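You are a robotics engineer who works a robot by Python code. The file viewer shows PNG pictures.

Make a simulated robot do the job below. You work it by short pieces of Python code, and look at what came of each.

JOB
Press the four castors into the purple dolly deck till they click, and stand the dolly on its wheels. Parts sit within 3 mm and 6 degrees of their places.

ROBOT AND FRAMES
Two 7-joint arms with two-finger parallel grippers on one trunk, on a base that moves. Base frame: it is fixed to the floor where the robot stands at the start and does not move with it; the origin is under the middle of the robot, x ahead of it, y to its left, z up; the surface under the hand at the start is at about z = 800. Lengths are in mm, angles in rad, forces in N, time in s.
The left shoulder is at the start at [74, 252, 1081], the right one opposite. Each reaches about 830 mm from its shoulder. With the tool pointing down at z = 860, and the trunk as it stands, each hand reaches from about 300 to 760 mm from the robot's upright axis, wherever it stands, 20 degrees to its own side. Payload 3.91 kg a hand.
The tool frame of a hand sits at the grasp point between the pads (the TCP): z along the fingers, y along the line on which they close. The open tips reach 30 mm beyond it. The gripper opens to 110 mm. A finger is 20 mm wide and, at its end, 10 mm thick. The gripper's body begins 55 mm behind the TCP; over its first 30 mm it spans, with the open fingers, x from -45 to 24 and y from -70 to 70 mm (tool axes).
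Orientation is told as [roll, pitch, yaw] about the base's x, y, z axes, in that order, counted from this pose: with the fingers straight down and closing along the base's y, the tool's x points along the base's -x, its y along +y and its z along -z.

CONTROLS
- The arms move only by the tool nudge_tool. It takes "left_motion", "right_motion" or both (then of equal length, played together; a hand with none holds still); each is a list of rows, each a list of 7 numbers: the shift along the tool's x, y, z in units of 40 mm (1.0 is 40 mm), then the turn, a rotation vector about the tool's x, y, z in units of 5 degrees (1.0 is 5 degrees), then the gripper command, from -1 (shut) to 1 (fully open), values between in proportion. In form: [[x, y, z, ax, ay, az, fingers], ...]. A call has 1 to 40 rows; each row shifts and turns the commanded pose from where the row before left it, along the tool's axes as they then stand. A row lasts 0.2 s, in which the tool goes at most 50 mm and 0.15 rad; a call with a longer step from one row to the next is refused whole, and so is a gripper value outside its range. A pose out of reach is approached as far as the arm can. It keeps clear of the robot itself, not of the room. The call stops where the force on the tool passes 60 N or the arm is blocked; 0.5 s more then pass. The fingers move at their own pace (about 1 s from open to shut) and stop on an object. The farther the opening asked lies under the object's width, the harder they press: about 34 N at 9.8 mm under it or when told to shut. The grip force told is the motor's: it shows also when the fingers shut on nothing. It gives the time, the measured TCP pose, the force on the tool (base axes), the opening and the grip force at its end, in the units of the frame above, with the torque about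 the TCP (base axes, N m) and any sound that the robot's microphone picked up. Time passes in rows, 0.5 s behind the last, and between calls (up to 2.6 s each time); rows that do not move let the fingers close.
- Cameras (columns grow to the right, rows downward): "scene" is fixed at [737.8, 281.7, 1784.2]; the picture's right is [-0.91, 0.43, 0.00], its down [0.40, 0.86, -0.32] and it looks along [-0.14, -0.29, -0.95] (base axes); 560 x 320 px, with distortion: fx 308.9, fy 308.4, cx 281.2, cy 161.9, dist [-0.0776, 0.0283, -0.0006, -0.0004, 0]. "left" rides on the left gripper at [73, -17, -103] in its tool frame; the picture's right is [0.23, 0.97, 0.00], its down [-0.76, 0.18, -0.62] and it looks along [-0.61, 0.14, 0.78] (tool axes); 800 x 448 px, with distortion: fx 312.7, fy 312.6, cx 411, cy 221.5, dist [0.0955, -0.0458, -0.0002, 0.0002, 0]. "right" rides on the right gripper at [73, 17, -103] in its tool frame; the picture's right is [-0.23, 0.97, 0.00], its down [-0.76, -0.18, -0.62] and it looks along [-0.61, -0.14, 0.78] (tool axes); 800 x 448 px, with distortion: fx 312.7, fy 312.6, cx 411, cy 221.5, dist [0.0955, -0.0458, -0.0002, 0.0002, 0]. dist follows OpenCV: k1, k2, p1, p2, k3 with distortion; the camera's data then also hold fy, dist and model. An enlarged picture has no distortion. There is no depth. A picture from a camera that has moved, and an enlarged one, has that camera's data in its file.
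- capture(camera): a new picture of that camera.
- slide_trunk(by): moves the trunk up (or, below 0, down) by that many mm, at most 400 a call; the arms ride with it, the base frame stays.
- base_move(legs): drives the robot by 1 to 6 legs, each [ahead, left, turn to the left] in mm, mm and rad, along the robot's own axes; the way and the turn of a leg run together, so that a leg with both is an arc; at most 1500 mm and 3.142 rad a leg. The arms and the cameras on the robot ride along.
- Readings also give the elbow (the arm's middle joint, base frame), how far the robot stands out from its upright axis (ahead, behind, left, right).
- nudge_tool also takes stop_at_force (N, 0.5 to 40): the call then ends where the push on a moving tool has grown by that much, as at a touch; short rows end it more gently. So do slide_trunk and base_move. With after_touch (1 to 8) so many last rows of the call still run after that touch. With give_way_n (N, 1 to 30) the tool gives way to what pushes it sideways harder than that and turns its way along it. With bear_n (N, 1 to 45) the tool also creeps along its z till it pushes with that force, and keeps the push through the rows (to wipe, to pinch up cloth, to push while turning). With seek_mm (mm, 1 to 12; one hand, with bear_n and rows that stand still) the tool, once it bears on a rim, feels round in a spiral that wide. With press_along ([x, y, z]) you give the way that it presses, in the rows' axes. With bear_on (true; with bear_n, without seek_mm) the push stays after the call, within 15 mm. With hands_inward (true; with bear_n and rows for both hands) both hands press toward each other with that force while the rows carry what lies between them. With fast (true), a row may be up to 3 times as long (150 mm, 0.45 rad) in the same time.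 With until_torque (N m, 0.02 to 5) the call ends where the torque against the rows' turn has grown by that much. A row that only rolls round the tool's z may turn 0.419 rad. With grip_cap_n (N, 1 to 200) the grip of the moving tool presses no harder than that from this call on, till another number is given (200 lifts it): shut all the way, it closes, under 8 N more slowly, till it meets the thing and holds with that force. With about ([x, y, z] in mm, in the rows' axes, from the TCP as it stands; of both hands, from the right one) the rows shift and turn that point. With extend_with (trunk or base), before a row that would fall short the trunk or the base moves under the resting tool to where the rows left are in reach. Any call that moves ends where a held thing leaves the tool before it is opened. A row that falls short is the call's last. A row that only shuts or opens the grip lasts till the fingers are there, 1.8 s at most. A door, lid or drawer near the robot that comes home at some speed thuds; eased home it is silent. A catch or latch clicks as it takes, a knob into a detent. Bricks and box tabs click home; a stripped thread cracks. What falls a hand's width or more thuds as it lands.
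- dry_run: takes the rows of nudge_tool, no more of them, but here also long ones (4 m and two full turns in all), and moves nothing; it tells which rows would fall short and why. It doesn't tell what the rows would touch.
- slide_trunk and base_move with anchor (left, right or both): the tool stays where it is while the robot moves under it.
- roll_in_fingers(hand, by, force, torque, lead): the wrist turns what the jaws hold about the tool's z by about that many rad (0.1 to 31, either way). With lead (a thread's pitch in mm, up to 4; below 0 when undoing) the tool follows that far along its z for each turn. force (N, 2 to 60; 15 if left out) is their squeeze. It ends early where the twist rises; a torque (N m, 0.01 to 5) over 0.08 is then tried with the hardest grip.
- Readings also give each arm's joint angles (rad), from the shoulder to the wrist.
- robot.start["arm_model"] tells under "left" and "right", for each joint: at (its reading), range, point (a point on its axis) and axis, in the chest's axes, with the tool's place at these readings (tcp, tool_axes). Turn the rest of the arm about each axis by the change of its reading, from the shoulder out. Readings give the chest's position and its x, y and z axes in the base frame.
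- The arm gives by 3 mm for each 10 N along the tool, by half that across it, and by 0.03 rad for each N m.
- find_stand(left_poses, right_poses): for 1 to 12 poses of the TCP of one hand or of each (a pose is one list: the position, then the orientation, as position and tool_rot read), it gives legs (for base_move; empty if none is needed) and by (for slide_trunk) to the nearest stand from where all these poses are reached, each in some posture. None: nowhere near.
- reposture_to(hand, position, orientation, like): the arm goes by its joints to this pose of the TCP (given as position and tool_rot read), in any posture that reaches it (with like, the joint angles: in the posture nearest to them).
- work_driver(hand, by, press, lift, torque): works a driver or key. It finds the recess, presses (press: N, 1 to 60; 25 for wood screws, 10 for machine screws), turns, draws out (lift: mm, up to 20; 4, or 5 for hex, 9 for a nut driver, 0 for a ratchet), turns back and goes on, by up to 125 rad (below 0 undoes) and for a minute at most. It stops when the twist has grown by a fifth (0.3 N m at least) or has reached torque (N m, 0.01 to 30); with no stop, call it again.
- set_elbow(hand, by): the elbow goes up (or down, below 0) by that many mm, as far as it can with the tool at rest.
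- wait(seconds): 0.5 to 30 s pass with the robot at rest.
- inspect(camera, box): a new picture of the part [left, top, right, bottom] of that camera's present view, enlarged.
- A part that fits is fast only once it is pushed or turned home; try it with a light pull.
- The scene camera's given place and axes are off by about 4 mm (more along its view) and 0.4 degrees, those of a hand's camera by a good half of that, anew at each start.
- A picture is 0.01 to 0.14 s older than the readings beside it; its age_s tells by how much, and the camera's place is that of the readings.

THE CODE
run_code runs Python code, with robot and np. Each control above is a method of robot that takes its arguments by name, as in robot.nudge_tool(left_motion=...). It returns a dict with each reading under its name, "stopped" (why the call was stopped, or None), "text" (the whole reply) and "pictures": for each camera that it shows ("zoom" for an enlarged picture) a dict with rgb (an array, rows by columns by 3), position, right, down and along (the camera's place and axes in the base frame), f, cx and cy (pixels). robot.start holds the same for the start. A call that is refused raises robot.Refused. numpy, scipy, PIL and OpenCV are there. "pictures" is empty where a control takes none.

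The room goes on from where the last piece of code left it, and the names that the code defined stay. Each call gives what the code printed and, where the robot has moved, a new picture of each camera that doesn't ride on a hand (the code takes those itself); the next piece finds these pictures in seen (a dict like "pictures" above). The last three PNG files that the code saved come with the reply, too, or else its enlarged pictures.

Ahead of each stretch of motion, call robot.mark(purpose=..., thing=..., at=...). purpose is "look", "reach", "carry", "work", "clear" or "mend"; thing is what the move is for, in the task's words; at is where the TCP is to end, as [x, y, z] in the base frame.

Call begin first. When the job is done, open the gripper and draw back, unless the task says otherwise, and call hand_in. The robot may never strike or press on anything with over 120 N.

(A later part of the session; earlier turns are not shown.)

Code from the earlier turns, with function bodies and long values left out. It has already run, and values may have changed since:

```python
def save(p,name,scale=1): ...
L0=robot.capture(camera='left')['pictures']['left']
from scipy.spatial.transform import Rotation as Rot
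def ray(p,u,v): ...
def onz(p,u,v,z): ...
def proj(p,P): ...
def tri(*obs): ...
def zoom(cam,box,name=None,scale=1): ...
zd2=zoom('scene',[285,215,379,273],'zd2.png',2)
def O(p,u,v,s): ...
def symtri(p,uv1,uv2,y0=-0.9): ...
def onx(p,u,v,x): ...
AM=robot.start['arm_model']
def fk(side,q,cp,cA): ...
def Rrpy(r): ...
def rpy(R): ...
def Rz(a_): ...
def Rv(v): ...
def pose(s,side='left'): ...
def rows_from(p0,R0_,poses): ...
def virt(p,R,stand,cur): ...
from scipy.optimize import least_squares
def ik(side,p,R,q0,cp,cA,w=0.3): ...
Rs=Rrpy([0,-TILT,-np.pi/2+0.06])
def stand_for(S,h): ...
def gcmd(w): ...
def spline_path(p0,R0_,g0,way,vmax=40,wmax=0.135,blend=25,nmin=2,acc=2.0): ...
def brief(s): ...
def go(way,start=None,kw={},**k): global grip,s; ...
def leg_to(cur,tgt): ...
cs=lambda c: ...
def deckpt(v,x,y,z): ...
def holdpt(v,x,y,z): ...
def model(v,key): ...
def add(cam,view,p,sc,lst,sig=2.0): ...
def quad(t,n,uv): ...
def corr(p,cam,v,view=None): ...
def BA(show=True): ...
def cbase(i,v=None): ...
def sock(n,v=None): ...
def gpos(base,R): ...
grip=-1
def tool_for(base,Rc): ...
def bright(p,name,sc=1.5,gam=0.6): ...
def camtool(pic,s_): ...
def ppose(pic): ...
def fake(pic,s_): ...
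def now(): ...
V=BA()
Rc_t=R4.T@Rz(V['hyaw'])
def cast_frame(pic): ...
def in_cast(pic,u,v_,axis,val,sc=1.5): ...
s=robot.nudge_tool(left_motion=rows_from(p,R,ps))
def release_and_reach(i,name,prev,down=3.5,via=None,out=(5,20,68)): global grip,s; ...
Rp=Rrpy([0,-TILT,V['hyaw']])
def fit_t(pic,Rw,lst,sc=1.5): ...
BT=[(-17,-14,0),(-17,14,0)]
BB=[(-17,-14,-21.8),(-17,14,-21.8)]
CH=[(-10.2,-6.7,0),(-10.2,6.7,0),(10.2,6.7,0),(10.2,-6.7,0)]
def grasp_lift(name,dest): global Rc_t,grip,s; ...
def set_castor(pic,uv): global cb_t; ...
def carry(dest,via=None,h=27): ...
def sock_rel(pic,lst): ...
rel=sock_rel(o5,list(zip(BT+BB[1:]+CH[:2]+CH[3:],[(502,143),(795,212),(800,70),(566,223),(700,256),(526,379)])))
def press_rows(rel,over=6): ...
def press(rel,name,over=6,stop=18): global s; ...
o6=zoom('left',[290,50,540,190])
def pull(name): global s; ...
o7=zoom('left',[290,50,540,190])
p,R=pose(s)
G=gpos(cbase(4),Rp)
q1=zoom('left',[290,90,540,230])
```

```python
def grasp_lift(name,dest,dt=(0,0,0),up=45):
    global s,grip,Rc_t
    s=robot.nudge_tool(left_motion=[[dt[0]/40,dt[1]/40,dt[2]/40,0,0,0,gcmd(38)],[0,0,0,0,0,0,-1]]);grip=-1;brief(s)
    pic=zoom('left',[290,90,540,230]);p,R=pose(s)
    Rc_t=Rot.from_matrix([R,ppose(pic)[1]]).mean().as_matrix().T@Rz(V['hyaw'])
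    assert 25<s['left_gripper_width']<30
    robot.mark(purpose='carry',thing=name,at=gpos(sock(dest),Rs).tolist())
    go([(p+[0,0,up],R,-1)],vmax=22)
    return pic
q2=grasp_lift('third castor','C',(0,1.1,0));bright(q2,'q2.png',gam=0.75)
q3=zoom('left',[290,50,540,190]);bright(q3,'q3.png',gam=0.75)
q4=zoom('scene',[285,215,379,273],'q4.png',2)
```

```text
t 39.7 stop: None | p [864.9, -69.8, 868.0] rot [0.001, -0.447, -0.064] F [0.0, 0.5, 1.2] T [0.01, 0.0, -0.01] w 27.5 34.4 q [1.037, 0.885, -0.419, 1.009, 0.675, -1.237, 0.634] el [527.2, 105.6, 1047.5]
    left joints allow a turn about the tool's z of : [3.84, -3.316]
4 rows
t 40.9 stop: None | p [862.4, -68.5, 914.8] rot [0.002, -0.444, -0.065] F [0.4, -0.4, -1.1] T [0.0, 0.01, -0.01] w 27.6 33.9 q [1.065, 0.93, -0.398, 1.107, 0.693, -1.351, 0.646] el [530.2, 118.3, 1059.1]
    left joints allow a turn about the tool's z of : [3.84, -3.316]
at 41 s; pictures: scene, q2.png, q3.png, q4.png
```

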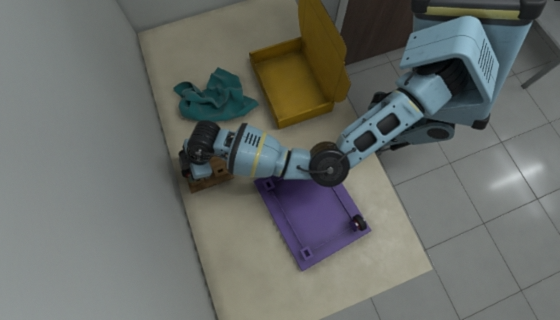

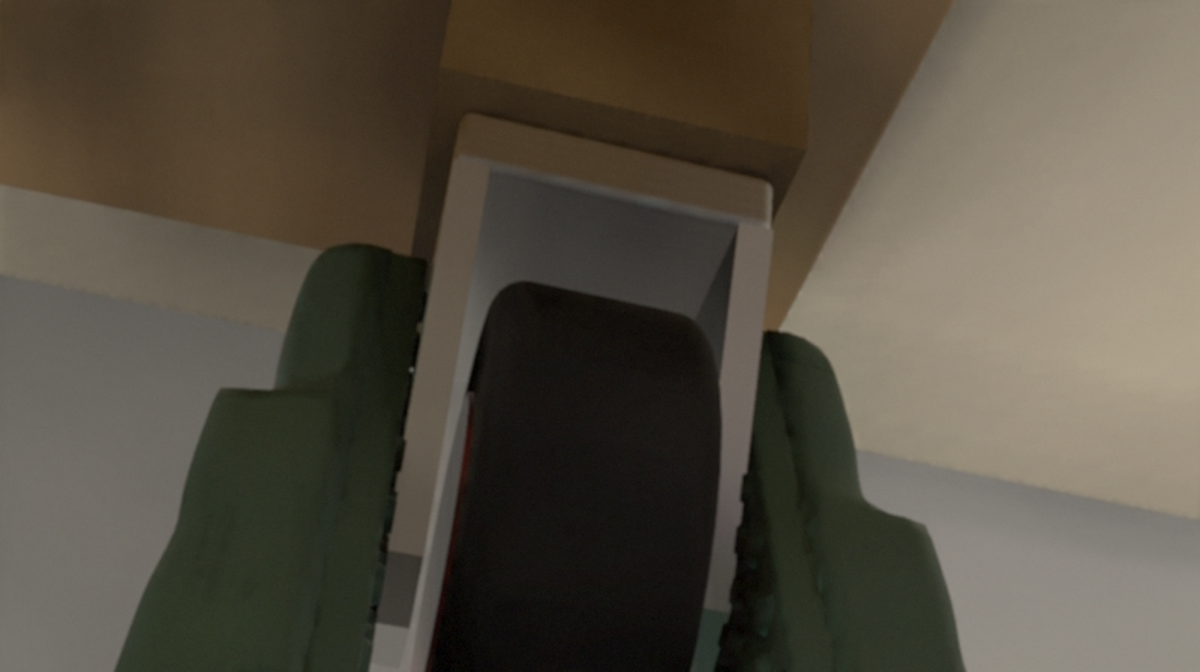

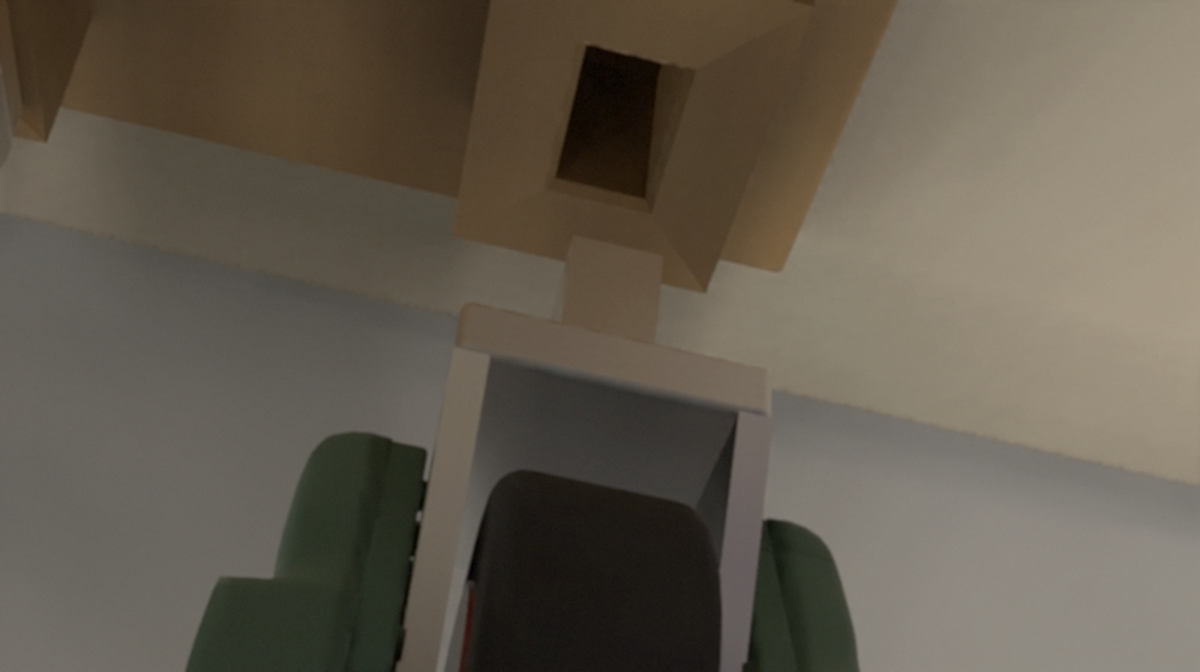

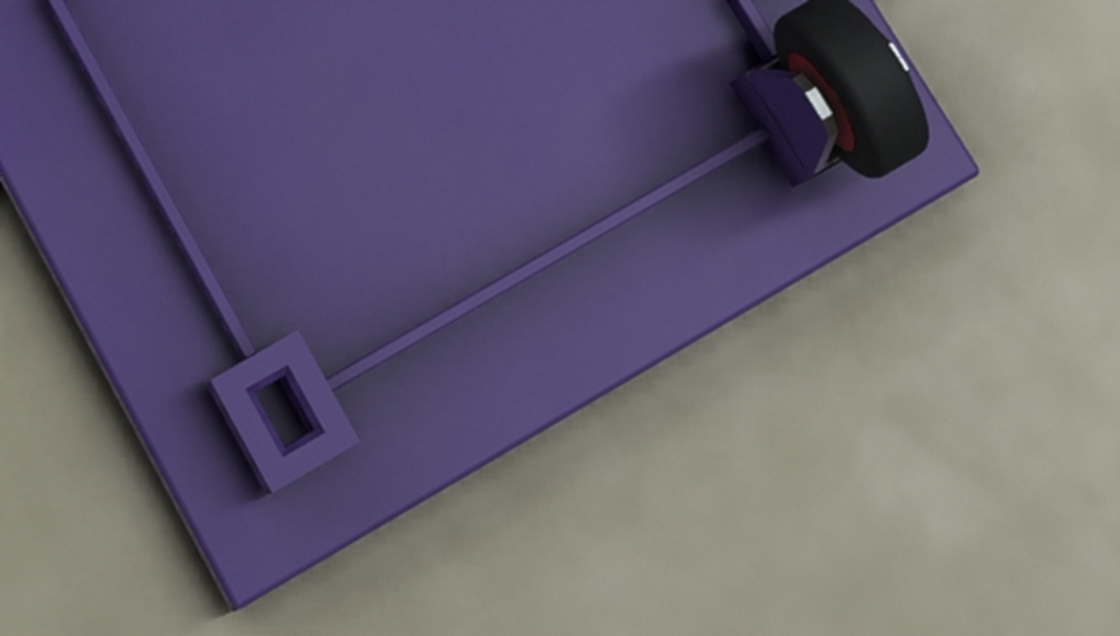

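```python
dd=onz(*O(q4,234,607,2),820)-onz(*O(zd2,228,603,2),820);print(dd)
V['dx']+=dd[0];V['dy']+=dd[1]
set_castor(q3,[(462,301),(768,370),(572,236),(663,256)])
carry('C')
q5=zoom('left',[290,30,540,170]);bright(q5,'q5.png')
```

```text
[-1.042  1.644  0.   ]
cb_t [10.52  -0.286 36.707] [0.034 0.125 0.05  0.095]
every row is in reach [667.31   51.777 905.83 ]
15 rows
t 44.3 stop: None | p [667.5, 50.7, 904.9] rot [-0.001, -0.448, -1.507] F [0.1, 0.4, -1.4] T [-0.03, -0.01, 0.0] w 27.6 33.7 q [-0.286, 1.051, 0.698, 1.761, 1.494, -1.335, -0.834] el [410.0, 312.0, 1064.3]
    left joints allow a turn about the tool's z of : [2.094, -3.84]
at 44 s; pictures: scene, q5.png
```

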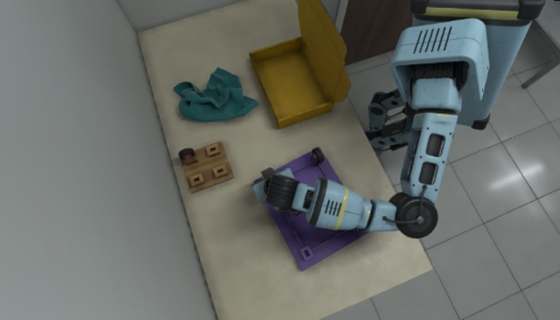

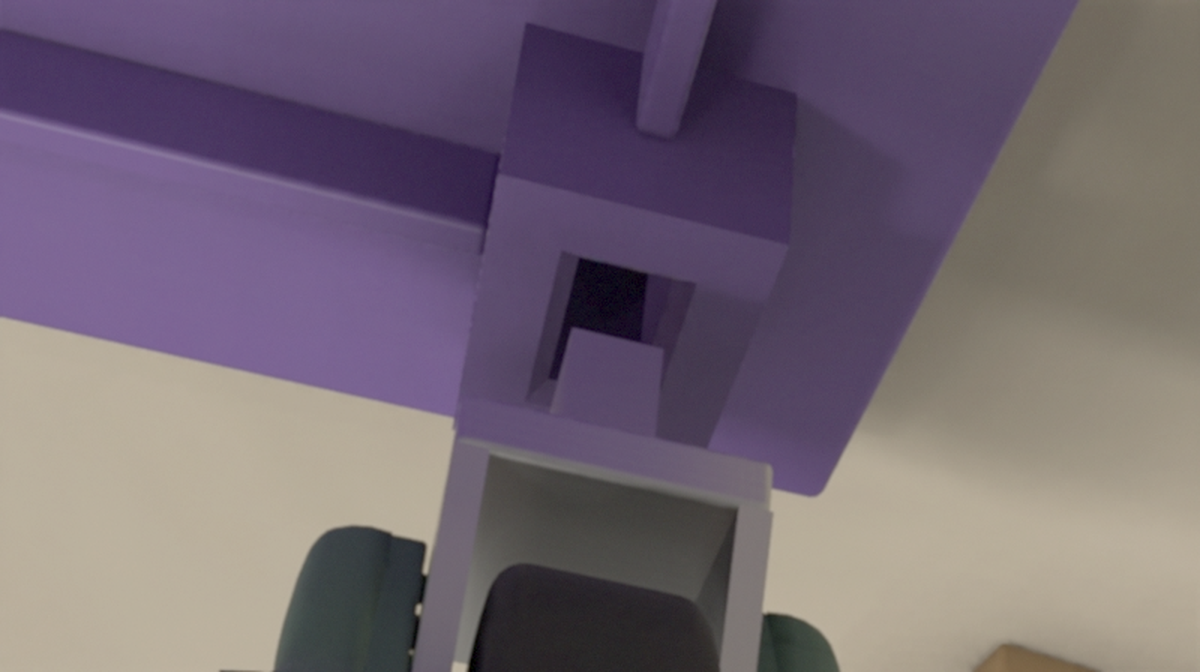

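```python
rel=sock_rel(q5,list(zip(BT+BB+CH[:2]+CH[3:]+[(39.3,36.5,-22.4)],[(499,174),(789,244),(526,23),(798,94),(562,251),(696,283),(525,401),(820,496)])))
print(sock('C'))
if np.abs(rel[:2]).max()<2.5:
    press(rel*[0.8,1,1],'third castor')
    q6=zoom('left',[290,50,540,190]);bright(q6,'q6.png')
```

```text
rel [ -0.747  -0.132 -25.066] [0.193 0.06  0.076 0.151 0.151 0.126 0.267 0.611] rot [ 0.002  0.002 -0.007] world [667.355  44.961 842.192]
[667.428  45.425 840.377]
t 46.5 stop: None | p [667.1, 50.8, 876.9] rot [-0.001, -0.448, -1.509] F [-1.3, 3.3, 6.3] T [0.09, 0.04, 0.04] w 27.2 33.6 q [-0.264, 1.038, 0.623, 1.724, 1.473, -1.283, -0.864] el [409.3, 307.3, 1057.1]
    left joints allow a turn about the tool's z of : [2.094, -4.189]
    heard : snap
went down 28.0
at 47 s; pictures: scene, q6.png
```

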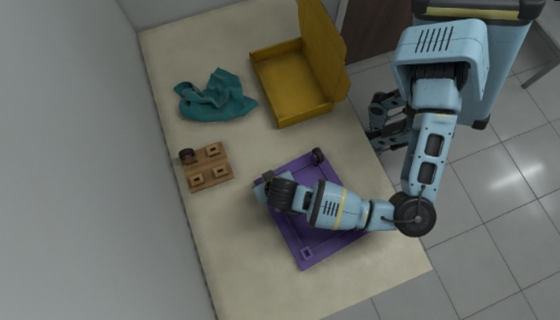

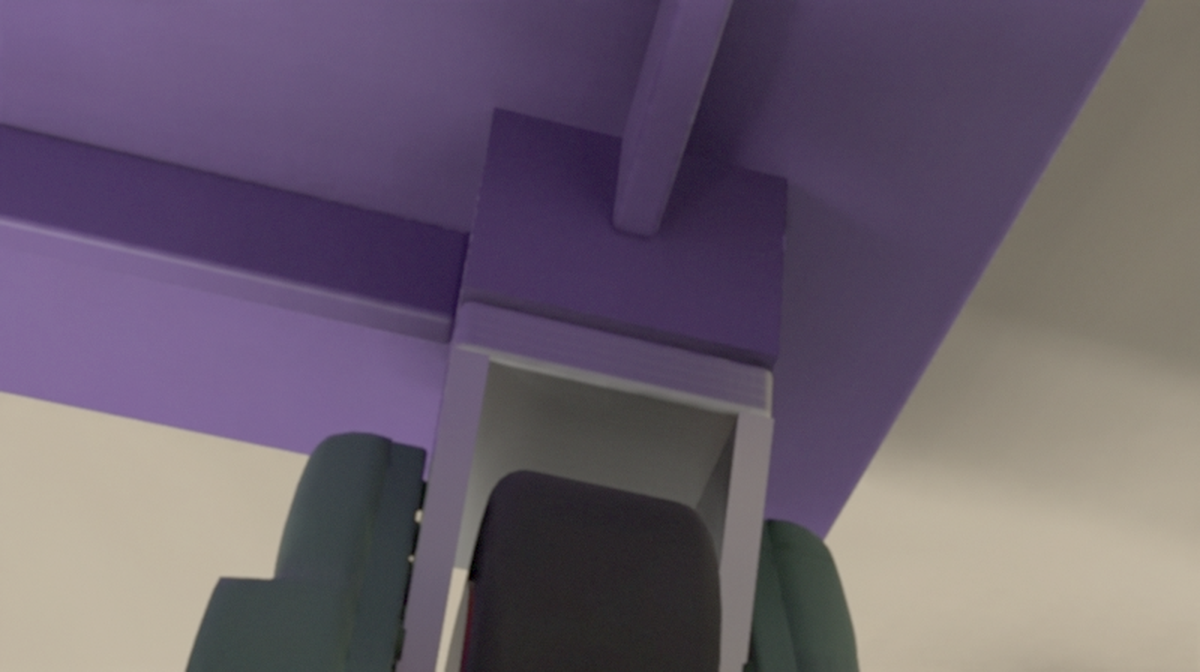

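```python
pull('third castor')
q7=zoom('left',[290,50,540,190]);bright(q7,'q7.png')
```

```text
t 47.4 stop: None | p [668.3, 51.5, 879.5] rot [0.001, -0.448, -1.507] F [-1.7, 0.7, -6.7] T [0.08, -0.11, 0.0] w 27.4 33.5 q [-0.267, 1.037, 0.63, 1.731, 1.471, -1.285, -0.86] el [405.4, 309.3, 1056.6]
    left_mean force : [-0.16, 0.04, -6.01]
    right_mean force : [0.0, 0.21, 0.18]
    left joints allow a turn about the tool's z of : [2.094, -3.84]
rose 2.6000000000000227
at 47 s; pictures: scene, q7.png
```

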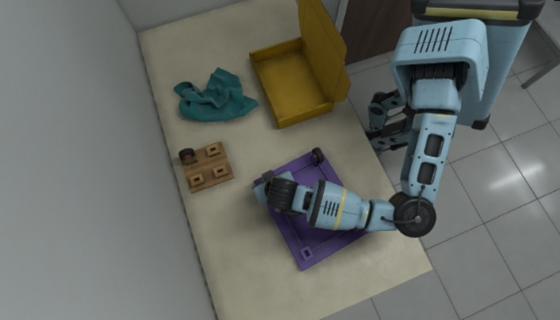

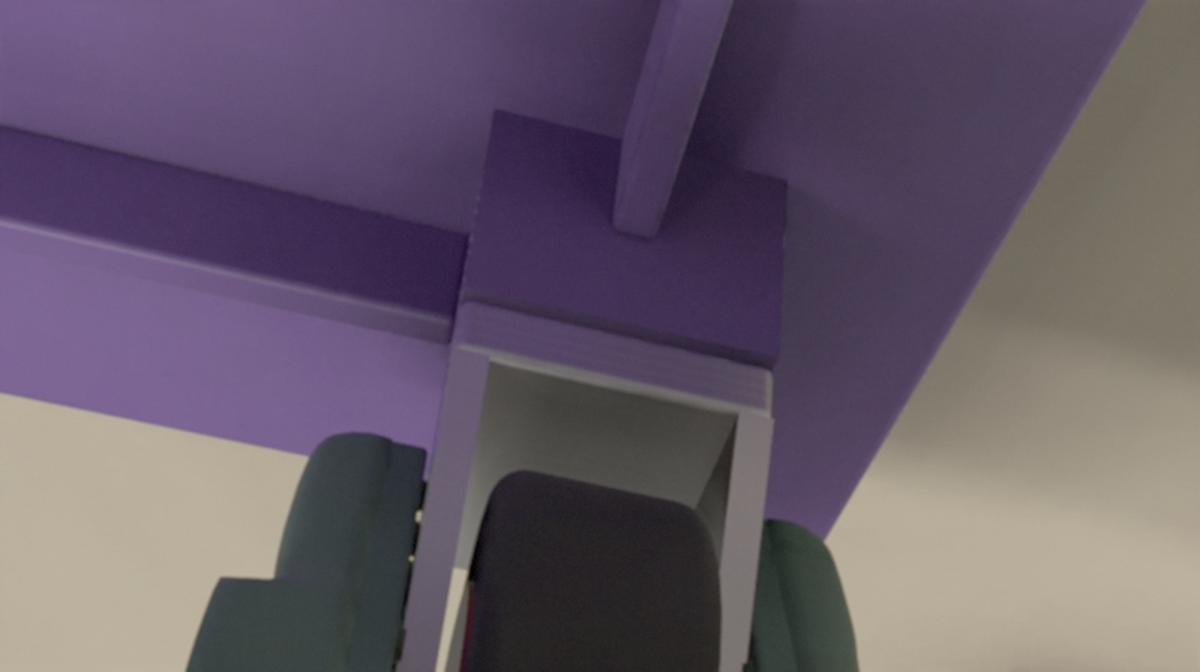

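```python
release_and_reach(2,'fourth castor','third castor',down=4.5,out=(2,8,70))
r1=zoom('left',[290,90,540,230]);bright(r1,'r1.png',gam=0.75);print(ppose(r1)[0])
r0=zoom('scene',[285,215,379,273],'r0.png',2)
```

```text
t 48.3 stop: None | p [667.9, 49.6, 877.2] rot [-0.006, -0.444, -1.504] F [0.9, -0.3, 0.8] T [0.0, 0.0, 0.0] w 45.3 0.2 q [-0.258, 1.042, 0.616, 1.721, 1.475, -1.285, -0.862] el [406.0, 305.6, 1059.1]
    left joints allow a turn about the tool's z of : [2.094, -4.189]
every row is in reach [ 860.731 -149.77   867.258]
19 rows
t 52.5 stop: None | p [860.7, -149.7, 868.1] rot [-0.01, -0.435, -0.063] F [-0.1, 0.3, -0.1] T [-0.01, 0.0, 0.0] w 45.3 0.1 q [-1.138, 2.389, 0.606, 0.864, 1.897, -0.658, 0.922] el [559.4, 10.9, 1197.0]
    left joints allow a turn about the tool's z of : [3.84, -2.269]
[ 860.23  -149.261  867.407]
at 53 s; pictures: scene, r1.png, r0.png
```

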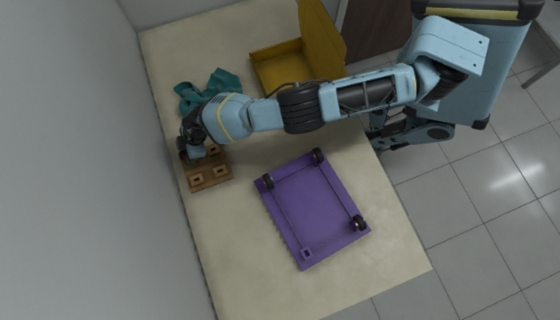

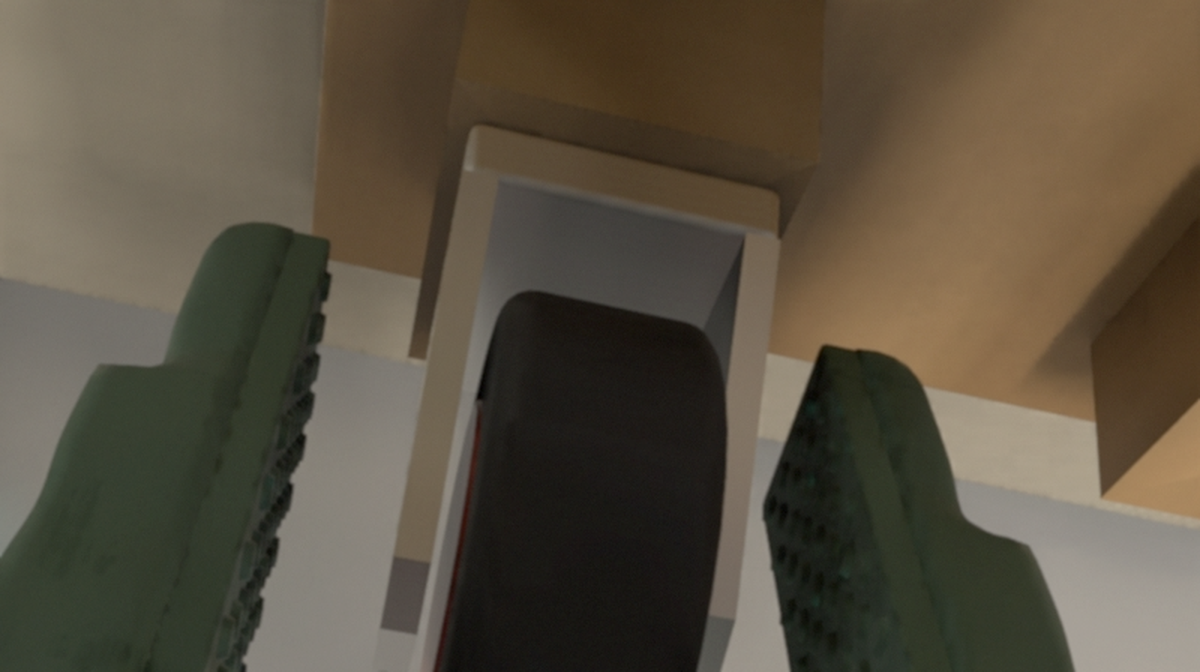

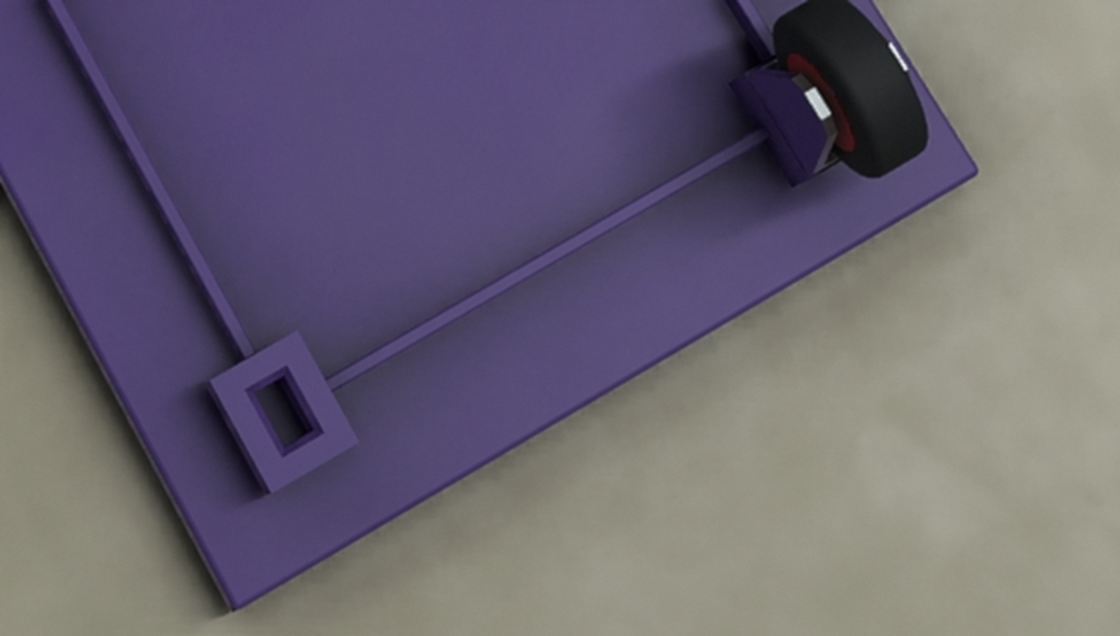

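```python
p,R=pose(s)
print(robot.dry_run(left_motion=rows_from(p,R,[(p+[0,0,z],R,-1) for z in (10,20,30,45,60)]))['text'])
ZT=799.5
def Rx(a_): return Rot.from_euler('x',a_).as_matrix()
def Ry(a_): return Rot.from_euler('y',a_).as_matrix()
sm=lambda x:(lambda t:t*t*(3-2*t))(np.clip(x,0,1))
rad=np.radians
A0=deckpt(V,-125.2,-160,0);A0[2]=ZT;print(A0)
def deck1(th,PSI,A0=A0,yaw0=None):
    """deck pose while tipped by th degrees; origin at the corner it rests on"""
    yaw0=V['dyaw'] if yaw0 is None else yaw0
    k=sm((th-22)/(88-22));psi=yaw0+(PSI-yaw0)*k
    phi=rad(2.5)*sm(th/20)*(1-sm((th-78)/12))
    R=Rz(psi)@Rx(phi)@Ry(-rad(th))
    if th<=90: return A0.copy(),R
    c=A0+Rz(psi)@[-20,0,0];return c-R@[0,0,20],R
def deck2(th,PSI):
    o,R=deck1(109,PSI);c=o+R@[29,0,102];R=Rz(PSI)@Ry(-rad(th));return c-R@[29,0,102],R
Rd0=Rz(V['dyaw']);g1p=Rd0.T@(gpos(sock('D'),Rs)-A0);g1R=Rd0.T@Rs;print(g1p)
def plan(PSI,tilt2=0):
    L=[]
    o,R=deck1(0,PSI);L+=[('Dup',o+R@g1p+[0,0,50],R@g1R)]
    for th in (0,15,30,42,55,68,80,90,109):
        o,R=deck1(th,PSI);L.append((f'a{th}',o+R@g1p,R@g1R))
    L.append(('out',L[-1][1]-65*L[-1][2][:,2],L[-1][2]))
    g2R=np.array([[0,1,0],[0,0,-1],[-1,0,0.]]).T@Ry(-tilt2);g2p=np.array([250,160,10.])
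    o,R=deck2(109,PSI);L.append(('pre2',o+R@(g2p+[55,0,0]),R@g2R))
    for th in (109,125,145,165,180):
        o,R=deck2(th,PSI);L.append((f'b{th}',o+R@g2p,R@g2R))
    L.append(('end',L[-1][1]-70*L[-1][2][:,2],L[-1][2]))
    return L
print(np.linalg.det(np.array([[0,1,0],[0,0,-1],[-1,0,0.]])),g1R)
for n,p_,R_ in plan(rad(-75)): print(n,p_.round(),R_[:,2].round(2),R_[:,0].round(2),(p_-190*R_[:,2]).round())
o,R=deck2(180,rad(-75));print([ (o+R@[u,v_,0]).round() for u in (0,250) for v_ in (0,320)])
```

```text
every row is in reach
[456.843  -7.634 799.5  ]
[213.529 286.659  76.472]
1.0 [[ 0.003  1.    -0.001]
 [ 0.906 -0.003 -0.423]
 [-0.423 -0.    -0.906]]
Dup [652. 292. 926.] [ 0.03 -0.42 -0.91] [-0.05  0.9  -0.42] [ 647.  372. 1098.]
a0 [652. 292. 876.] [ 0.03 -0.42 -0.91] [-0.05  0.9  -0.42] [ 647.  372. 1048.]
a15 [625. 285. 939.] [ 0.26 -0.37 -0.89] [ 0.05  0.93 -0.37] [ 576.  356. 1108.]
a30 [601. 272. 985.] [ 0.45 -0.38 -0.8 ] [ 0.21  0.92 -0.32] [ 515.  345. 1137.]
a42 [ 627.  237. 1012.] [ 0.5  -0.52 -0.69] [ 0.49  0.83 -0.27] [ 533.  336. 1143.]
a55 [ 667.  182. 1031.] [ 0.37 -0.76 -0.54] [ 0.82  0.54 -0.2 ] [ 597.  326. 1133.]
a68 [ 695.  132. 1038.] [ 0.1  -0.93 -0.36] [ 0.98  0.16 -0.12] [ 676.  309. 1107.]
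a80 [ 708.  115. 1034.] [-0.12 -0.98 -0.18] [ 0.99 -0.11 -0.03] [ 731.  301. 1068.]
a90 [ 714.  140. 1013.] [-0.17 -0.98 -0.  ] [ 0.98 -0.17  0.  ] [ 747.  328. 1013.]
a109 [697. 205. 983.] [-0.19 -0.94  0.29] [ 0.98 -0.15  0.14] [732. 383. 927.]
out [709. 266. 964.] [-0.19 -0.94  0.29] [ 0.98 -0.15  0.14] [744. 444. 908.]
pre2 [ 583.  140. 1091.] [ 0.08 -0.31 -0.95] [0.97 0.26 0.  ] [ 567.  200. 1271.]
b109 [ 588.  123. 1039.] [ 0.08 -0.31 -0.95] [0.97 0.26 0.  ] [ 572.  182. 1219.]
b125 [ 570.  187. 1034.] [ 0.15 -0.55 -0.82] [0.97 0.26 0.  ] [ 542.  292. 1190.]
b145 [ 551.  261. 1002.] [ 0.21 -0.79 -0.57] [0.97 0.26 0.  ] [ 510.  411. 1111.]
b165 [535. 320. 946.] [ 0.25 -0.93 -0.26] [0.97 0.26 0.  ] [487. 498. 995.]
b180 [527. 351. 892.] [ 0.26 -0.97 -0.  ] [0.97 0.26 0.  ] [477. 534. 892.]
end [508. 418. 892.] [ 0.26 -0.97 -0.  ] [0.97 0.26 0.  ] [459. 602. 892.]
[array([437.,  68., 902.]), array([746., 151., 902.]), array([372., 309., 902.]), array([681., 392., 902.])]
at 53 s; pictures: scene
```

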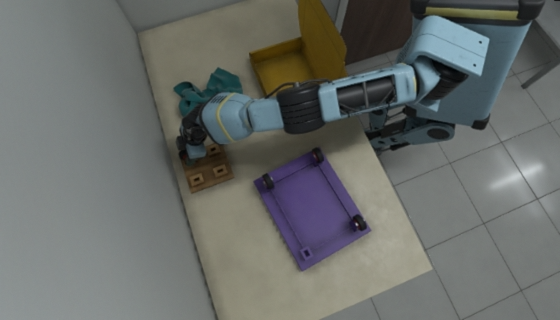

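```python
cur=s['robot x, y, heading'];cp0=np.array(s['chest position']);cA0=s['chest axes']
p,R=pose(s)
def test(stand,L,pre=[],show=False):
    p,R=pose(s)
    ps=pre+[(*virt(p_,R_,stand,cur),0) for n,p_,R_ in L]
    print(np.array(stand).round(2),robot.dry_run(left_motion=rows_from(p,R,ps))['text'][:230])
    if show:
        q=np.array(s['left_joint angles'])
        for n,(p_,R_,_) in zip(['pre']*len(pre)+[l[0] for l in L],ps):
            q,e_=ik('left',p_,R_,q,cp0,cA0); el=virt(fk('left',q,cp0,cA0)[2][3],R,cur,stand)[0]
            print('  ',n,q.round(2),round(e_,1),el.round())
L=plan(rad(-75))
for S in ((230,330),(230,420),(210,500)):
    for h_ in (-0.85,-0.55,-0.25):
        test(stand_for(S,h_),L,[(p+[0,0,55],R,0)])
```

```text
[ 11.64 196.74  -0.85] left hand would fall short: row 12 (row 12: joint 1 at its end (1 is at the shoulder); short by 49.0 mm and 0.0 rad; another posture of the arm reaches the last pose; with extend_with the robot looks for a place from which the row
[ 60.77 138.16  -0.55] left hand would fall short: row 12 (row 12: joint 1 at its end (1 is at the shoulder); short by 65.0 mm and 0.0 rad; another posture of the arm reaches the last pose; with extend_with the robot looks for a place from which the row
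[125.02  96.72  -0.25] left hand would fall short: row 11, 12 (row 11: joint 1, 2 at its end (1 is at the shoulder); short by 19.0 mm and 0.087 rad; another posture of the arm reaches the last pose; with extend_with the robot looks for a place from whic
[ 11.64 286.74  -0.85] left hand would fall short: row 12 (row 12: joint 1 at its end (1 is at the shoulder); short by 52.0 mm and 0.0 rad; another posture of the arm reaches the last pose; with extend_with the robot looks for a place from which the row
[ 60.77 228.16  -0.55] left hand would fall short: row 11, 12 (row 11: joint 1, 2 at its end (1 is at the shoulder); short by 3.0 mm and 0.017 rad; another posture of the arm reaches the last pose; with extend_with the robot looks for a place from which
[125.02 186.72  -0.25] left hand would fall short: row 10, 11, 12, 14 (row 10: joint 1, 2 at its end (1 is at the shoulder); short by 17.0 mm and 0.105 rad; another posture of the arm reaches the last pose; with extend_with the robot looks for a place f
[ -8.36 366.74  -0.85] left hand would fall short: row 11, 12 (row 11: joint 1, 2 at its end (1 is at the shoulder); short by 26.0 mm and 0.122 rad; another posture of the arm reaches the last pose; with extend_with the robot looks for a place from whic
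[ 40.77 308.16  -0.55] left hand would fall short: row 10, 11, 12, 17, 18, 19 (row 10: joint 1, 2 at its end (1 is at the shoulder); short by 8.0 mm and 0.052 rad; another posture of the arm reaches the last pose; with extend_with the robot looks for a 
[105.02 266.72  -0.25] left hand would fall short: row 8, 9, 10, 11, 12, 13, 14, 15 (row 8: joint 2 at its end (1 is at the shoulder); short by 33.0 mm and 0.262 rad; another posture of the arm reaches the last pose; with extend_with the robot looks for
at 53 s; pictures: scene
```

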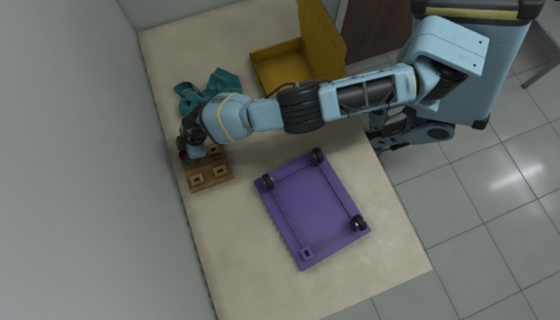

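```python
RG=np.array(AM['left']['range'])
def ik_best(p_,R_,q0):
    def f(q):
        t,Rt,pp,_=fk('left',q,cp0,cA0)
        m=np.minimum(q-RG[:,0],RG[:,1]-q)
        return np.r_[(t-p_),Rot.from_matrix(Rt@R_.T).as_rotvec()*300,3*np.maximum(0,0.7-m),3*max(0,q[1]-1.25),0.2*(q-q0)]
    r_=least_squares(f,np.clip(q0,RG[:,0]+1e-3,RG[:,1]-1e-3),bounds=(RG[:,0],RG[:,1]),max_nfev=60)
    return r_.x,np.linalg.norm(r_.fun[:6])
def margins(stand,L,show=False):
    q=np.array([1.0,1.0,-0.6,1.6,1.3,-1.2,-0.5]);out=[]
    for n,p_,R_ in L:
        q,e_=ik_best(*virt(p_,R_,stand,cur),q);m=np.minimum(q-RG[:,0],RG[:,1]-q)
        out.append(f'{n}:{m.min():.2f}(j{m.argmin()+1})'+('!' if e_>2 else ''))
        if show: print('  ',n,q.round(2),round(e_,1),virt(fk('left',q,cp0,cA0)[2][3],R,cur,stand)[0].round())
    print(np.array(stand).round(2),' '.join(out))
Ls=[l for l in L if l[0] in('Dup','a0','a30','a55','a80','a109','out','pre2','b109','b145','b180','end')]
margins(stand_for((230,380),-0.7),Ls,True)
margins(stand_for((215,450),-0.55),Ls,True)
margins(stand_for((230,300),-0.55),Ls,True)
```

```text
Dup [ 0.24  1.22  0.09  1.87  1.47 -1.28 -0.59] 0.0 [ 446.  606. 1085.]
   a0 [ 0.25  1.15  0.01  1.8   1.4  -1.22 -0.64] 0.0 [ 438.  599. 1060.]
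   a30 [-0.03  1.13  0.38  2.38  0.9  -1.31 -0.39] 0.0 [ 409.  626. 1064.]
   a55 [-0.48  1.63  0.59  2.08  1.15 -0.37 -0.93] 0.0 [ 477.  601. 1205.]
   a80 [-0.94  2.04  0.72  1.43  0.54  0.82 -0.57] 0.0 [ 543.  490. 1224.]
   a109 [-1.15  2.35  0.09  1.15  1.4   1.84 -1.2 ] 0.9 [ 562.  405. 1185.]
   out [-1.15  2.27  0.    1.12  1.38  1.92 -1.19] 20.4 [ 558.  432. 1183.]
   pre2 [-0.64  2.01  1.09  2.03  1.73 -1.2  -1.33] 0.0 [ 527.  506. 1278.]
   b109 [-0.73  2.06  1.03  2.01  1.64 -1.07 -1.29] 0.0 [ 537.  485. 1269.]
   b145 [-0.46  1.    0.74  2.37  1.46 -0.82 -1.89] 0.0 [ 340.  665. 1069.]
   b180 [ 0.02  0.01  0.99  1.89  1.85 -1.52 -3.  ] 0.1 [178. 460. 878.]
   end [ 0.04  0.03  1.2   1.81  1.9  -1.74 -3.  ] 0.1 [183. 465. 878.]
[ 34.   215.61  -0.7 ] Dup:0.65(j4) a0:0.71(j4) a30:0.13(j4) a55:0.44(j4) a80:0.22(j1) a109:0.00(j1) out:0.00(j1)! pre2:0.48(j4) b109:0.42(j1) b145:0.14(j4) b180:0.00(j7) end:0.00(j7)
   Dup [ 0.99  1.07 -0.65  1.78  1.39 -1.31 -0.48] 0.0 [ 469.  623. 1071.]
   a0 [ 0.92  1.03 -0.68  1.72  1.34 -1.21 -0.53] 0.0 [ 462.  619. 1053.]
   a30 [ 0.95  1.15 -0.68  2.28  0.84 -1.31 -0.2 ] 0.0 [ 460.  645. 1086.]
   a55 [ 1.09  1.03 -0.73  1.96  1.06 -0.81 -1.12] 0.0 [ 481.  606. 1074.]
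   a80 [ 1.07  0.52 -0.29  1.26  1.82 -1.14 -2.67] 0.0 [480. 467. 997.]
   a109 [ 0.93  0.05  0.66  1.21  1.57 -1.78 -3.  ] 33.2 [406. 372. 935.]
   out [ 0.93  0.12  0.78  1.15  1.57 -1.9  -3.  ] 40.7 [416. 395. 937.]
   pre2 [ 2.    0.81 -1.45  1.83  1.58 -1.4  -1.29] 0.1 [ 543.  503. 1221.]
   b109 [ 1.92  0.77 -1.52  1.8   1.5  -1.31 -1.29] 0.0 [ 546.  489. 1201.]
   b145 [ 0.38  1.31 -0.22  2.32  1.22 -0.65 -1.53] 0.0 [ 410.  703. 1108.]
   b180 [-0.23  1.26 -0.26  1.94  0.55  0.66 -1.29] 0.0 [ 349.  734. 1090.]
   end [-0.46  1.56 -0.36  1.9   0.87  1.05 -1.55] 0.0 [ 397.  726. 1168.]
[ 45.77 258.16  -0.55] Dup:0.70(j6) a0:0.79(j6) a30:0.24(j4) a55:0.55(j4) a80:0.33(j7) a109:0.00(j7)! out:0.00(j7)! pre2:0.60(j6) b109:0.70(j6) b145:0.19(j4) b180:0.58(j4) end:0.61(j4)
   Dup [ 1.06  1.58 -1.03  1.84  1.83 -0.95 -0.84] 0.0 [ 427.  567. 1191.]
   a0 [ 0.18  1.3  -0.05  1.78  1.58 -1.11 -0.84] 0.1 [ 410.  562. 1103.]
   a30 [-0.17  1.01  0.59  2.38  1.04 -1.3  -0.71] 0.0 [ 332.  576. 1044.]
   a55 [ 0.26  1.03  0.25  2.09  1.37 -0.97 -1.58] 0.0 [ 394.  536. 1031.]
   a80 [ 0.78  0.63  0.12  1.46  1.85 -1.41 -2.65] 0.0 [453. 393. 969.]
   a109 [ 0.86  0.25  0.84  1.16  1.73 -2.01 -3.  ] 9.9 [430. 295. 931.]
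   out [ 0.79  0.39  0.81  1.07  1.86 -2.01 -3.  ] 30.0 [430. 345. 935.]
   pre2 [ 1.7   1.24 -1.08  2.15  1.62 -1.52 -1.43] 0.1 [ 503.  489. 1184.]
   b109 [ 1.88  1.23 -1.45  2.14  1.55 -1.32 -1.42] 0.0 [ 507.  483. 1196.]
   b145 [ 1.84  1.99 -1.84  2.31  2.11 -0.5  -2.49] 0.0 [ 304.  623. 1198.]
   b180 [ 2.81  2.57 -2.41  1.82  2.28 -1.22 -3.  ] 67.3 [204. 546. 976.]
   end [ 2.82  2.57 -2.25  1.63  2.32 -1.49 -3.  ] 79.2 [207. 548. 977.]
[ 60.77 108.16  -0.55] Dup:0.67(j4) a0:0.73(j4) a30:0.14(j4) a55:0.43(j4) a80:0.35(j7) a109:0.00(j7)! out:0.00(j7)! pre2:0.37(j4) b109:0.38(j4) b145:0.21(j4) b180:0.00(j2)! end:0.00(j2)!
at 53 s; pictures: none, as the robot has not moved
```

```python
for uv in ((612,236),(680,157),(640,205)): print('cab',onz(L0,*uv,0))
print('bin',onz(L0,668,215,0))
p,R=pose(s)
for PS in (-75,-70):
  L=plan(rad(PS))
  for S in ((240,540),(245,610)):
    for h_ in (-1.0,-0.85,-0.65):
        test(stand_for(S,h_),L,[(p+[0,0,55],R,0),(np.array([680,50,950.]),Rs,0)])
L=plan(rad(-73))
margins(stand_for((240,580),-0.85),L,True)
```

```text
cab [1058.287 1301.492    0.   ]
cab [ 624.245 1298.939    0.   ]
cab [ 865.914 1305.841    0.   ]
bin [ 887.153 1463.012    0.   ]
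[  4.18 440.87  -1.  ] left hand would fall short: row 12, 13 (row 12: joint 1 at its end (1 is at the shoulder); short by 9.0 mm and 0.035 rad; another posture of the arm reaches the last pose; with extend_with the robot looks for a place from which th
[ 21.64 406.74  -0.85] left hand would fall short: row 12, 13, 18, 19, 20 (row 12: joint 1, 2 at its end (1 is at the shoulder); short by 11.0 mm and 0.052 rad; another posture of the arm reaches the last pose; with extend_with the robot looks for a pla
[ 52.47 366.02  -0.65] left hand would fall short: row 12, 13, 14, 18, 19, 20 (row 12: joint 1, 2 at its end (1 is at the shoulder); short by 44.0 mm and 0.192 rad; another posture of the arm reaches the last pose; with extend_with the robot looks for a
[  9.18 510.87  -1.  ] left hand would fall short: row 12, 13, 18, 19, 20 (row 12: joint 1, 2 at its end (1 is at the shoulder); short by 36.0 mm and 0.157 rad; another posture of the arm reaches the last pose; with extend_with the robot looks for a pla
[ 26.64 476.74  -0.85] left hand would fall short: row 11, 12, 13, 14, 18, 19, 20 (row 11: joint 1, 2 at its end (1 is at the shoulder); short by 3.0 mm and 0.017 rad; another posture of the arm reaches the last pose; with extend_with the robot looks fo
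[ 57.47 436.02  -0.65] left hand would fall short: row 12, 13, 14 (row 12: joint 7 at its end (1 is at the shoulder); short by 70.0 mm and 0.332 rad; another posture of the arm reaches the last pose; with extend_with the robot looks for a place from whi
[  4.18 440.87  -1.  ] every row is in reach
[ 21.64 406.74  -0.85] left hand would fall short: row 12, 13 (row 12: joint 7 at its end (1 is at the shoulder); short by 32.0 mm and 0.14 rad; another posture of the arm reaches the last pose; with extend_with the robot looks for a place from which th
[ 52.47 366.02  -0.65] left hand would fall short: row 13, 19, 20 (row 13: joint 1, 2 at its end (1 is at the shoulder); short by 11.0 mm and 0.0 rad; another posture of the arm reaches the last pose; with extend_with the robot looks for a place from wh
[  9.18 510.87  -1.  ] left hand would fall short: row 12, 13, 14 (row 12: joint 7 at its end (1 is at the shoulder); short by 44.0 mm and 0.192 rad; another posture of the arm reaches the last pose; with extend_with the robot looks for a place from whi
[ 26.64 476.74  -0.85] left hand would fall short: row 12, 13, 14, 15, 16, 17, 19, 20 (row 12: joint 1, 2 at its end (1 is at the shoulder); short by 3.0 mm and 0.017 rad; another posture of the arm reaches the last pose; with extend_with the robot look
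[ 57.47 436.02  -0.65] left hand would fall short: row 12, 13, 14 (row 12: joint 7 at its end (1 is at the shoulder); short by 46.0 mm and 0.209 rad; another posture of the arm reaches the last pose; with extend_with the robot looks for a place from whi
   Dup [ 1.    1.02 -0.62  1.7   1.25 -1.3  -0.23] 0.0 [ 534.  657. 1062.]
   a0 [ 0.93  0.99 -0.65  1.64  1.21 -1.2  -0.28] 0.0 [ 526.  656. 1045.]
   a15 [ 1.07  1.07 -0.78  1.93  0.97 -1.31 -0.02] 0.0 [ 539.  661. 1077.]
   a30 [ 1.43  1.13 -1.2   2.12  0.78 -1.34  0.17] 0.0 [ 557.  651. 1129.]
   a42 [ 1.48  1.11 -1.22  2.06  0.69 -1.18 -0.1 ] 0.0 [ 560.  644. 1133.]
   a55 [ 1.52  1.09 -1.26  1.84  0.77 -0.73 -0.57] 0.0 [ 562.  636. 1137.]
   a68 [ 1.44  0.97 -1.14  1.49  1.6  -0.39 -1.76] 0.0 [ 561.  604. 1113.]
   a80 [ 1.1   0.56 -0.27  1.17  1.72 -0.91 -2.6 ] 0.1 [ 509.  527. 1008.]
   a90 [ 1.03  0.31  0.22  1.07  1.58 -1.21 -2.9 ] 0.0 [466. 483. 972.]
   a109 [ 0.86  0.11  0.62  1.3   1.57 -1.44 -3.  ] 43.6 [400. 475. 924.]
   out [ 0.84  0.13  0.78  1.3   1.57 -1.59 -3.  ] 45.6 [401. 490. 919.]
   pre2 [ 1.92  0.72 -1.35  1.55  1.43 -1.48 -1.17] 0.0 [ 565.  505. 1204.]
   b109 [ 1.94  0.69 -1.54  1.5   1.46 -1.31 -1.17] 0.0 [ 562.  494. 1204.]
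   b125 [ 1.84  1.01 -1.51  1.96  1.2  -1.07 -0.96] 0.0 [ 572.  601. 1185.]
   b145 [ 1.01  1.29 -0.89  2.3   0.67 -0.77 -0.8 ] 0.0 [ 531.  719. 1120.]
   b165 [ 0.02  1.3  -0.32  2.3  -0.62 -0.39  0.08] 0.0 [ 475.  790. 1095.]
   b180 [-0.01  1.18 -0.51  2.07 -1.78 -0.59  1.01] 0.0 [ 450.  795. 1057.]
   end [-0.46  1.26 -0.24  2.12 -1.94 -0.75  1.14] 0.0 [ 437.  829. 1101.]
[ 21.64 446.74  -0.85] Dup:0.71(j6) a0:0.80(j6) a15:0.58(j4) a30:0.39(j4) a42:0.46(j4) a55:0.68(j4) a68:1.02(j4) a80:0.40(j7) a90:0.10(j7) a109:0.00(j7)! out:0.00(j7)! pre2:0.52(j6) b109:0.70(j6) b125:0.56(j4) b145:0.21(j4) b165:0.21(j4) b180:0.44(j4) end:0.39(j4)
at 53 s; pictures: scene
```

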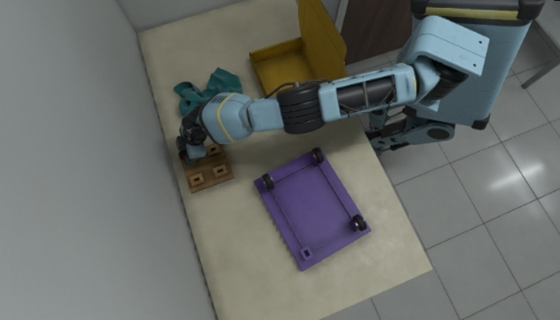

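```python
def deck1(th,PSI,A0_=None,yaw0=None):
    yaw0=V['dyaw'] if yaw0 is None else yaw0;A_=A0 if A0_ is None else A0_
    k=np.interp(th,[0,15,30,80,90,100,104,110],[0,0.02,0.1,0.62,0.79,0.96,1,1]);psi=yaw0+(PSI-yaw0)*k
    phi=rad(2.5)*sm(th/20)*(1-sm((th-99)/9))
    R=Rz(psi)@Rx(phi)@Ry(-rad(th))
    if th<=90: return A_.copy(),R
    c=A_+Rz(yaw0+(PSI-yaw0)*0.79)@[-20,0,0];return c-R@[0,0,20],R
def plan(PSI,tilt2=0):
    L=[]
    o,R=deck1(0,PSI);L+=[('Dup',o+R@g1p+[0,0,50],R@g1R)]
    for th in (0,15,30,42,55,68,80,90,100,109):
        o,R=deck1(th,PSI);L.append((f'a{th}',o+R@g1p,R@g1R))
    L.append(('out',L[-1][1]+R@[10,-20,62],L[-1][2]))
    g2R=np.array([[0,1,0],[0,0,-1],[-1,0,0.]]).T@Ry(-tilt2);g2p=np.array([250,160,10.])
    o,R=deck2(109,PSI);L.append(('pre2',o+R@(g2p+[55,0,0]),R@g2R))
    for th in (109,125,145,165,180):
        o,R=deck2(th,PSI);L.append((f'b{th}',o+R@g2p,R@g2R))
    L.append(('end',L[-1][1]-70*L[-1][2][:,2],L[-1][2]))
    return L
p,R=pose(s)
for PS in (-72,):
  L=plan(rad(PS))
  for S in ((220,580),(230,660),(260,660),(260,720)):
    for h_ in (-0.9,-0.7,-0.55):
        test(stand_for(S,h_),L,[(p+[0,0,55],R,0),(np.array([680,50,950.]),Rs,0)])
margins(stand_for((240,680),-0.75),L,True)
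```

```text
[ -4.75 457.82  -0.9 ] left hand would fall short: row 15 (row 15: joint 3 at its end (1 is at the shoulder); short by 89.0 mm and 0.768 rad; another posture of the arm reaches the last pose; with extend_with the robot looks for a place from which the r
[ 24.   415.61  -0.7 ] left hand would fall short: row 15 (row 15: joint 3 at its end (1 is at the shoulder); short by 75.0 mm and 0.663 rad; another posture of the arm reaches the last pose; with extend_with the robot looks for a place from which the r
[ 50.77 388.16  -0.55] left hand would fall short: row 15 (row 15: joint 3 at its end (1 is at the shoulder); short by 67.0 mm and 0.576 rad; another posture of the arm reaches the last pose; with extend_with the robot looks for a place from which the r
[  5.25 537.82  -0.9 ] left hand would fall short: row 15 (row 15: joint 3 at its end (1 is at the shoulder); short by 76.0 mm and 0.663 rad; another posture of the arm reaches the last pose; with extend_with the robot looks for a place from which the r
[ 34.   495.61  -0.7 ] every row is in reach
[ 60.77 468.16  -0.55] left hand would fall short: row 15 (row 15: joint 3 at its end (1 is at the shoulder); short by 61.0 mm and 0.524 rad; another posture of the arm reaches the last pose; with extend_with the robot looks for a place from which the r
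[ 35.25 537.82  -0.9 ] every row is in reach
[ 64.   495.61  -0.7 ] every row is in reach
[ 90.77 468.16  -0.55] every row is in reach
[ 35.25 597.82  -0.9 ] every row is in reach
[ 64.   555.61  -0.7 ] left hand would fall short: row 15 (row 15: joint 3 at its end (1 is at the shoulder); short by 66.0 mm and 0.576 rad; another posture of the arm reaches the last pose; with extend_with the robot looks for a place from which the r
[ 90.77 528.16  -0.55] left hand would fall short: row 15 (row 15: joint 3 at its end (1 is at the shoulder); short by 61.0 mm and 0.524 rad; another posture of the arm reaches the last pose; with extend_with the robot looks for a place from which the r
   Dup [ 1.32  0.7  -0.91  1.45  1.18 -1.31 -0.2 ] 0.0 [ 543.  660. 1061.]
   a0 [ 1.25  0.67 -0.93  1.38  1.15 -1.21 -0.25] 0.0 [ 534.  659. 1042.]
   a15 [ 1.4   0.71 -1.08  1.63  0.94 -1.31 -0.04] 0.0 [ 549.  658. 1076.]
   a30 [ 1.56  0.72 -1.26  1.74  0.79 -1.31 -0.01] 0.0 [ 560.  647. 1111.]
   a42 [ 1.59  0.71 -1.3   1.77  0.66 -1.22 -0.13] 0.0 [ 562.  643. 1120.]
   a55 [ 1.59  0.75 -1.34  1.82  0.49 -1.05 -0.23] 0.0 [ 563.  654. 1119.]
   a68 [ 1.53  0.81 -1.34  1.85  0.27 -0.81 -0.28] 0.0 [ 561.  677. 1109.]
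   a80 [ 1.38  0.85 -1.26  1.82 -0.01 -0.5  -0.27] 0.0 [ 552.  702. 1084.]
   a90 [ 1.23  0.79 -1.07  1.56 -0.12  0.01 -0.39] 0.0 [ 538.  696. 1049.]
   a100 [ 1.25  0.62 -0.99  1.1  -0.11  0.6  -0.53] 0.0 [ 528.  643. 1035.]
   a109 [ 1.2   0.51 -0.9   0.83 -0.05  0.93 -0.7 ] 0.0 [ 511.  617. 1014.]
   out [ 0.99  0.69 -0.83  1.2   0.    0.81 -0.76] 0.0 [503. 696. 993.]
   pre2 [ 2.07  0.31 -1.62  1.13  1.6  -1.32 -1.24] 0.0 [ 523.  509. 1247.]
   b109 [ 1.97  0.25 -1.59  1.03  1.52 -1.27 -1.28] 0.0 [ 516.  492. 1213.]
   b125 [ 1.89  0.61 -1.56  1.66  1.2  -1.06 -0.93] 0.0 [ 564.  599. 1191.]
   b145 [ 1.58  0.91 -1.45  2.1   0.58 -0.86 -0.6 ] 0.0 [ 564.  709. 1126.]
   b165 [ 1.05  1.06 -1.28  2.19 -0.37 -0.61 -0.11] 0.0 [ 521.  791. 1059.]
   b180 [ 0.87  1.03 -1.37  2.   -1.33 -0.7   0.64] 0.0 [ 499.  803. 1030.]
   end [ 0.77  1.18 -1.42  2.12 -1.48 -0.8   0.73] 0.0 [ 491.  848. 1060.]
[ 36.03 525.61  -0.75] Dup:0.70(j6) a0:0.79(j6) a15:0.70(j6) a30:0.70(j6) a42:0.74(j4) a55:0.69(j4) a68:0.66(j4) a80:0.69(j4) a90:0.96(j4) a100:1.02(j2) a109:0.79(j4) out:1.09(j2) pre2:0.69(j6) b109:0.65(j2) b125:0.86(j4) b145:0.42(j4) b165:0.33(j4) b180:0.51(j4) end:0.39(j4)
at 53 s; pictures: scene
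```

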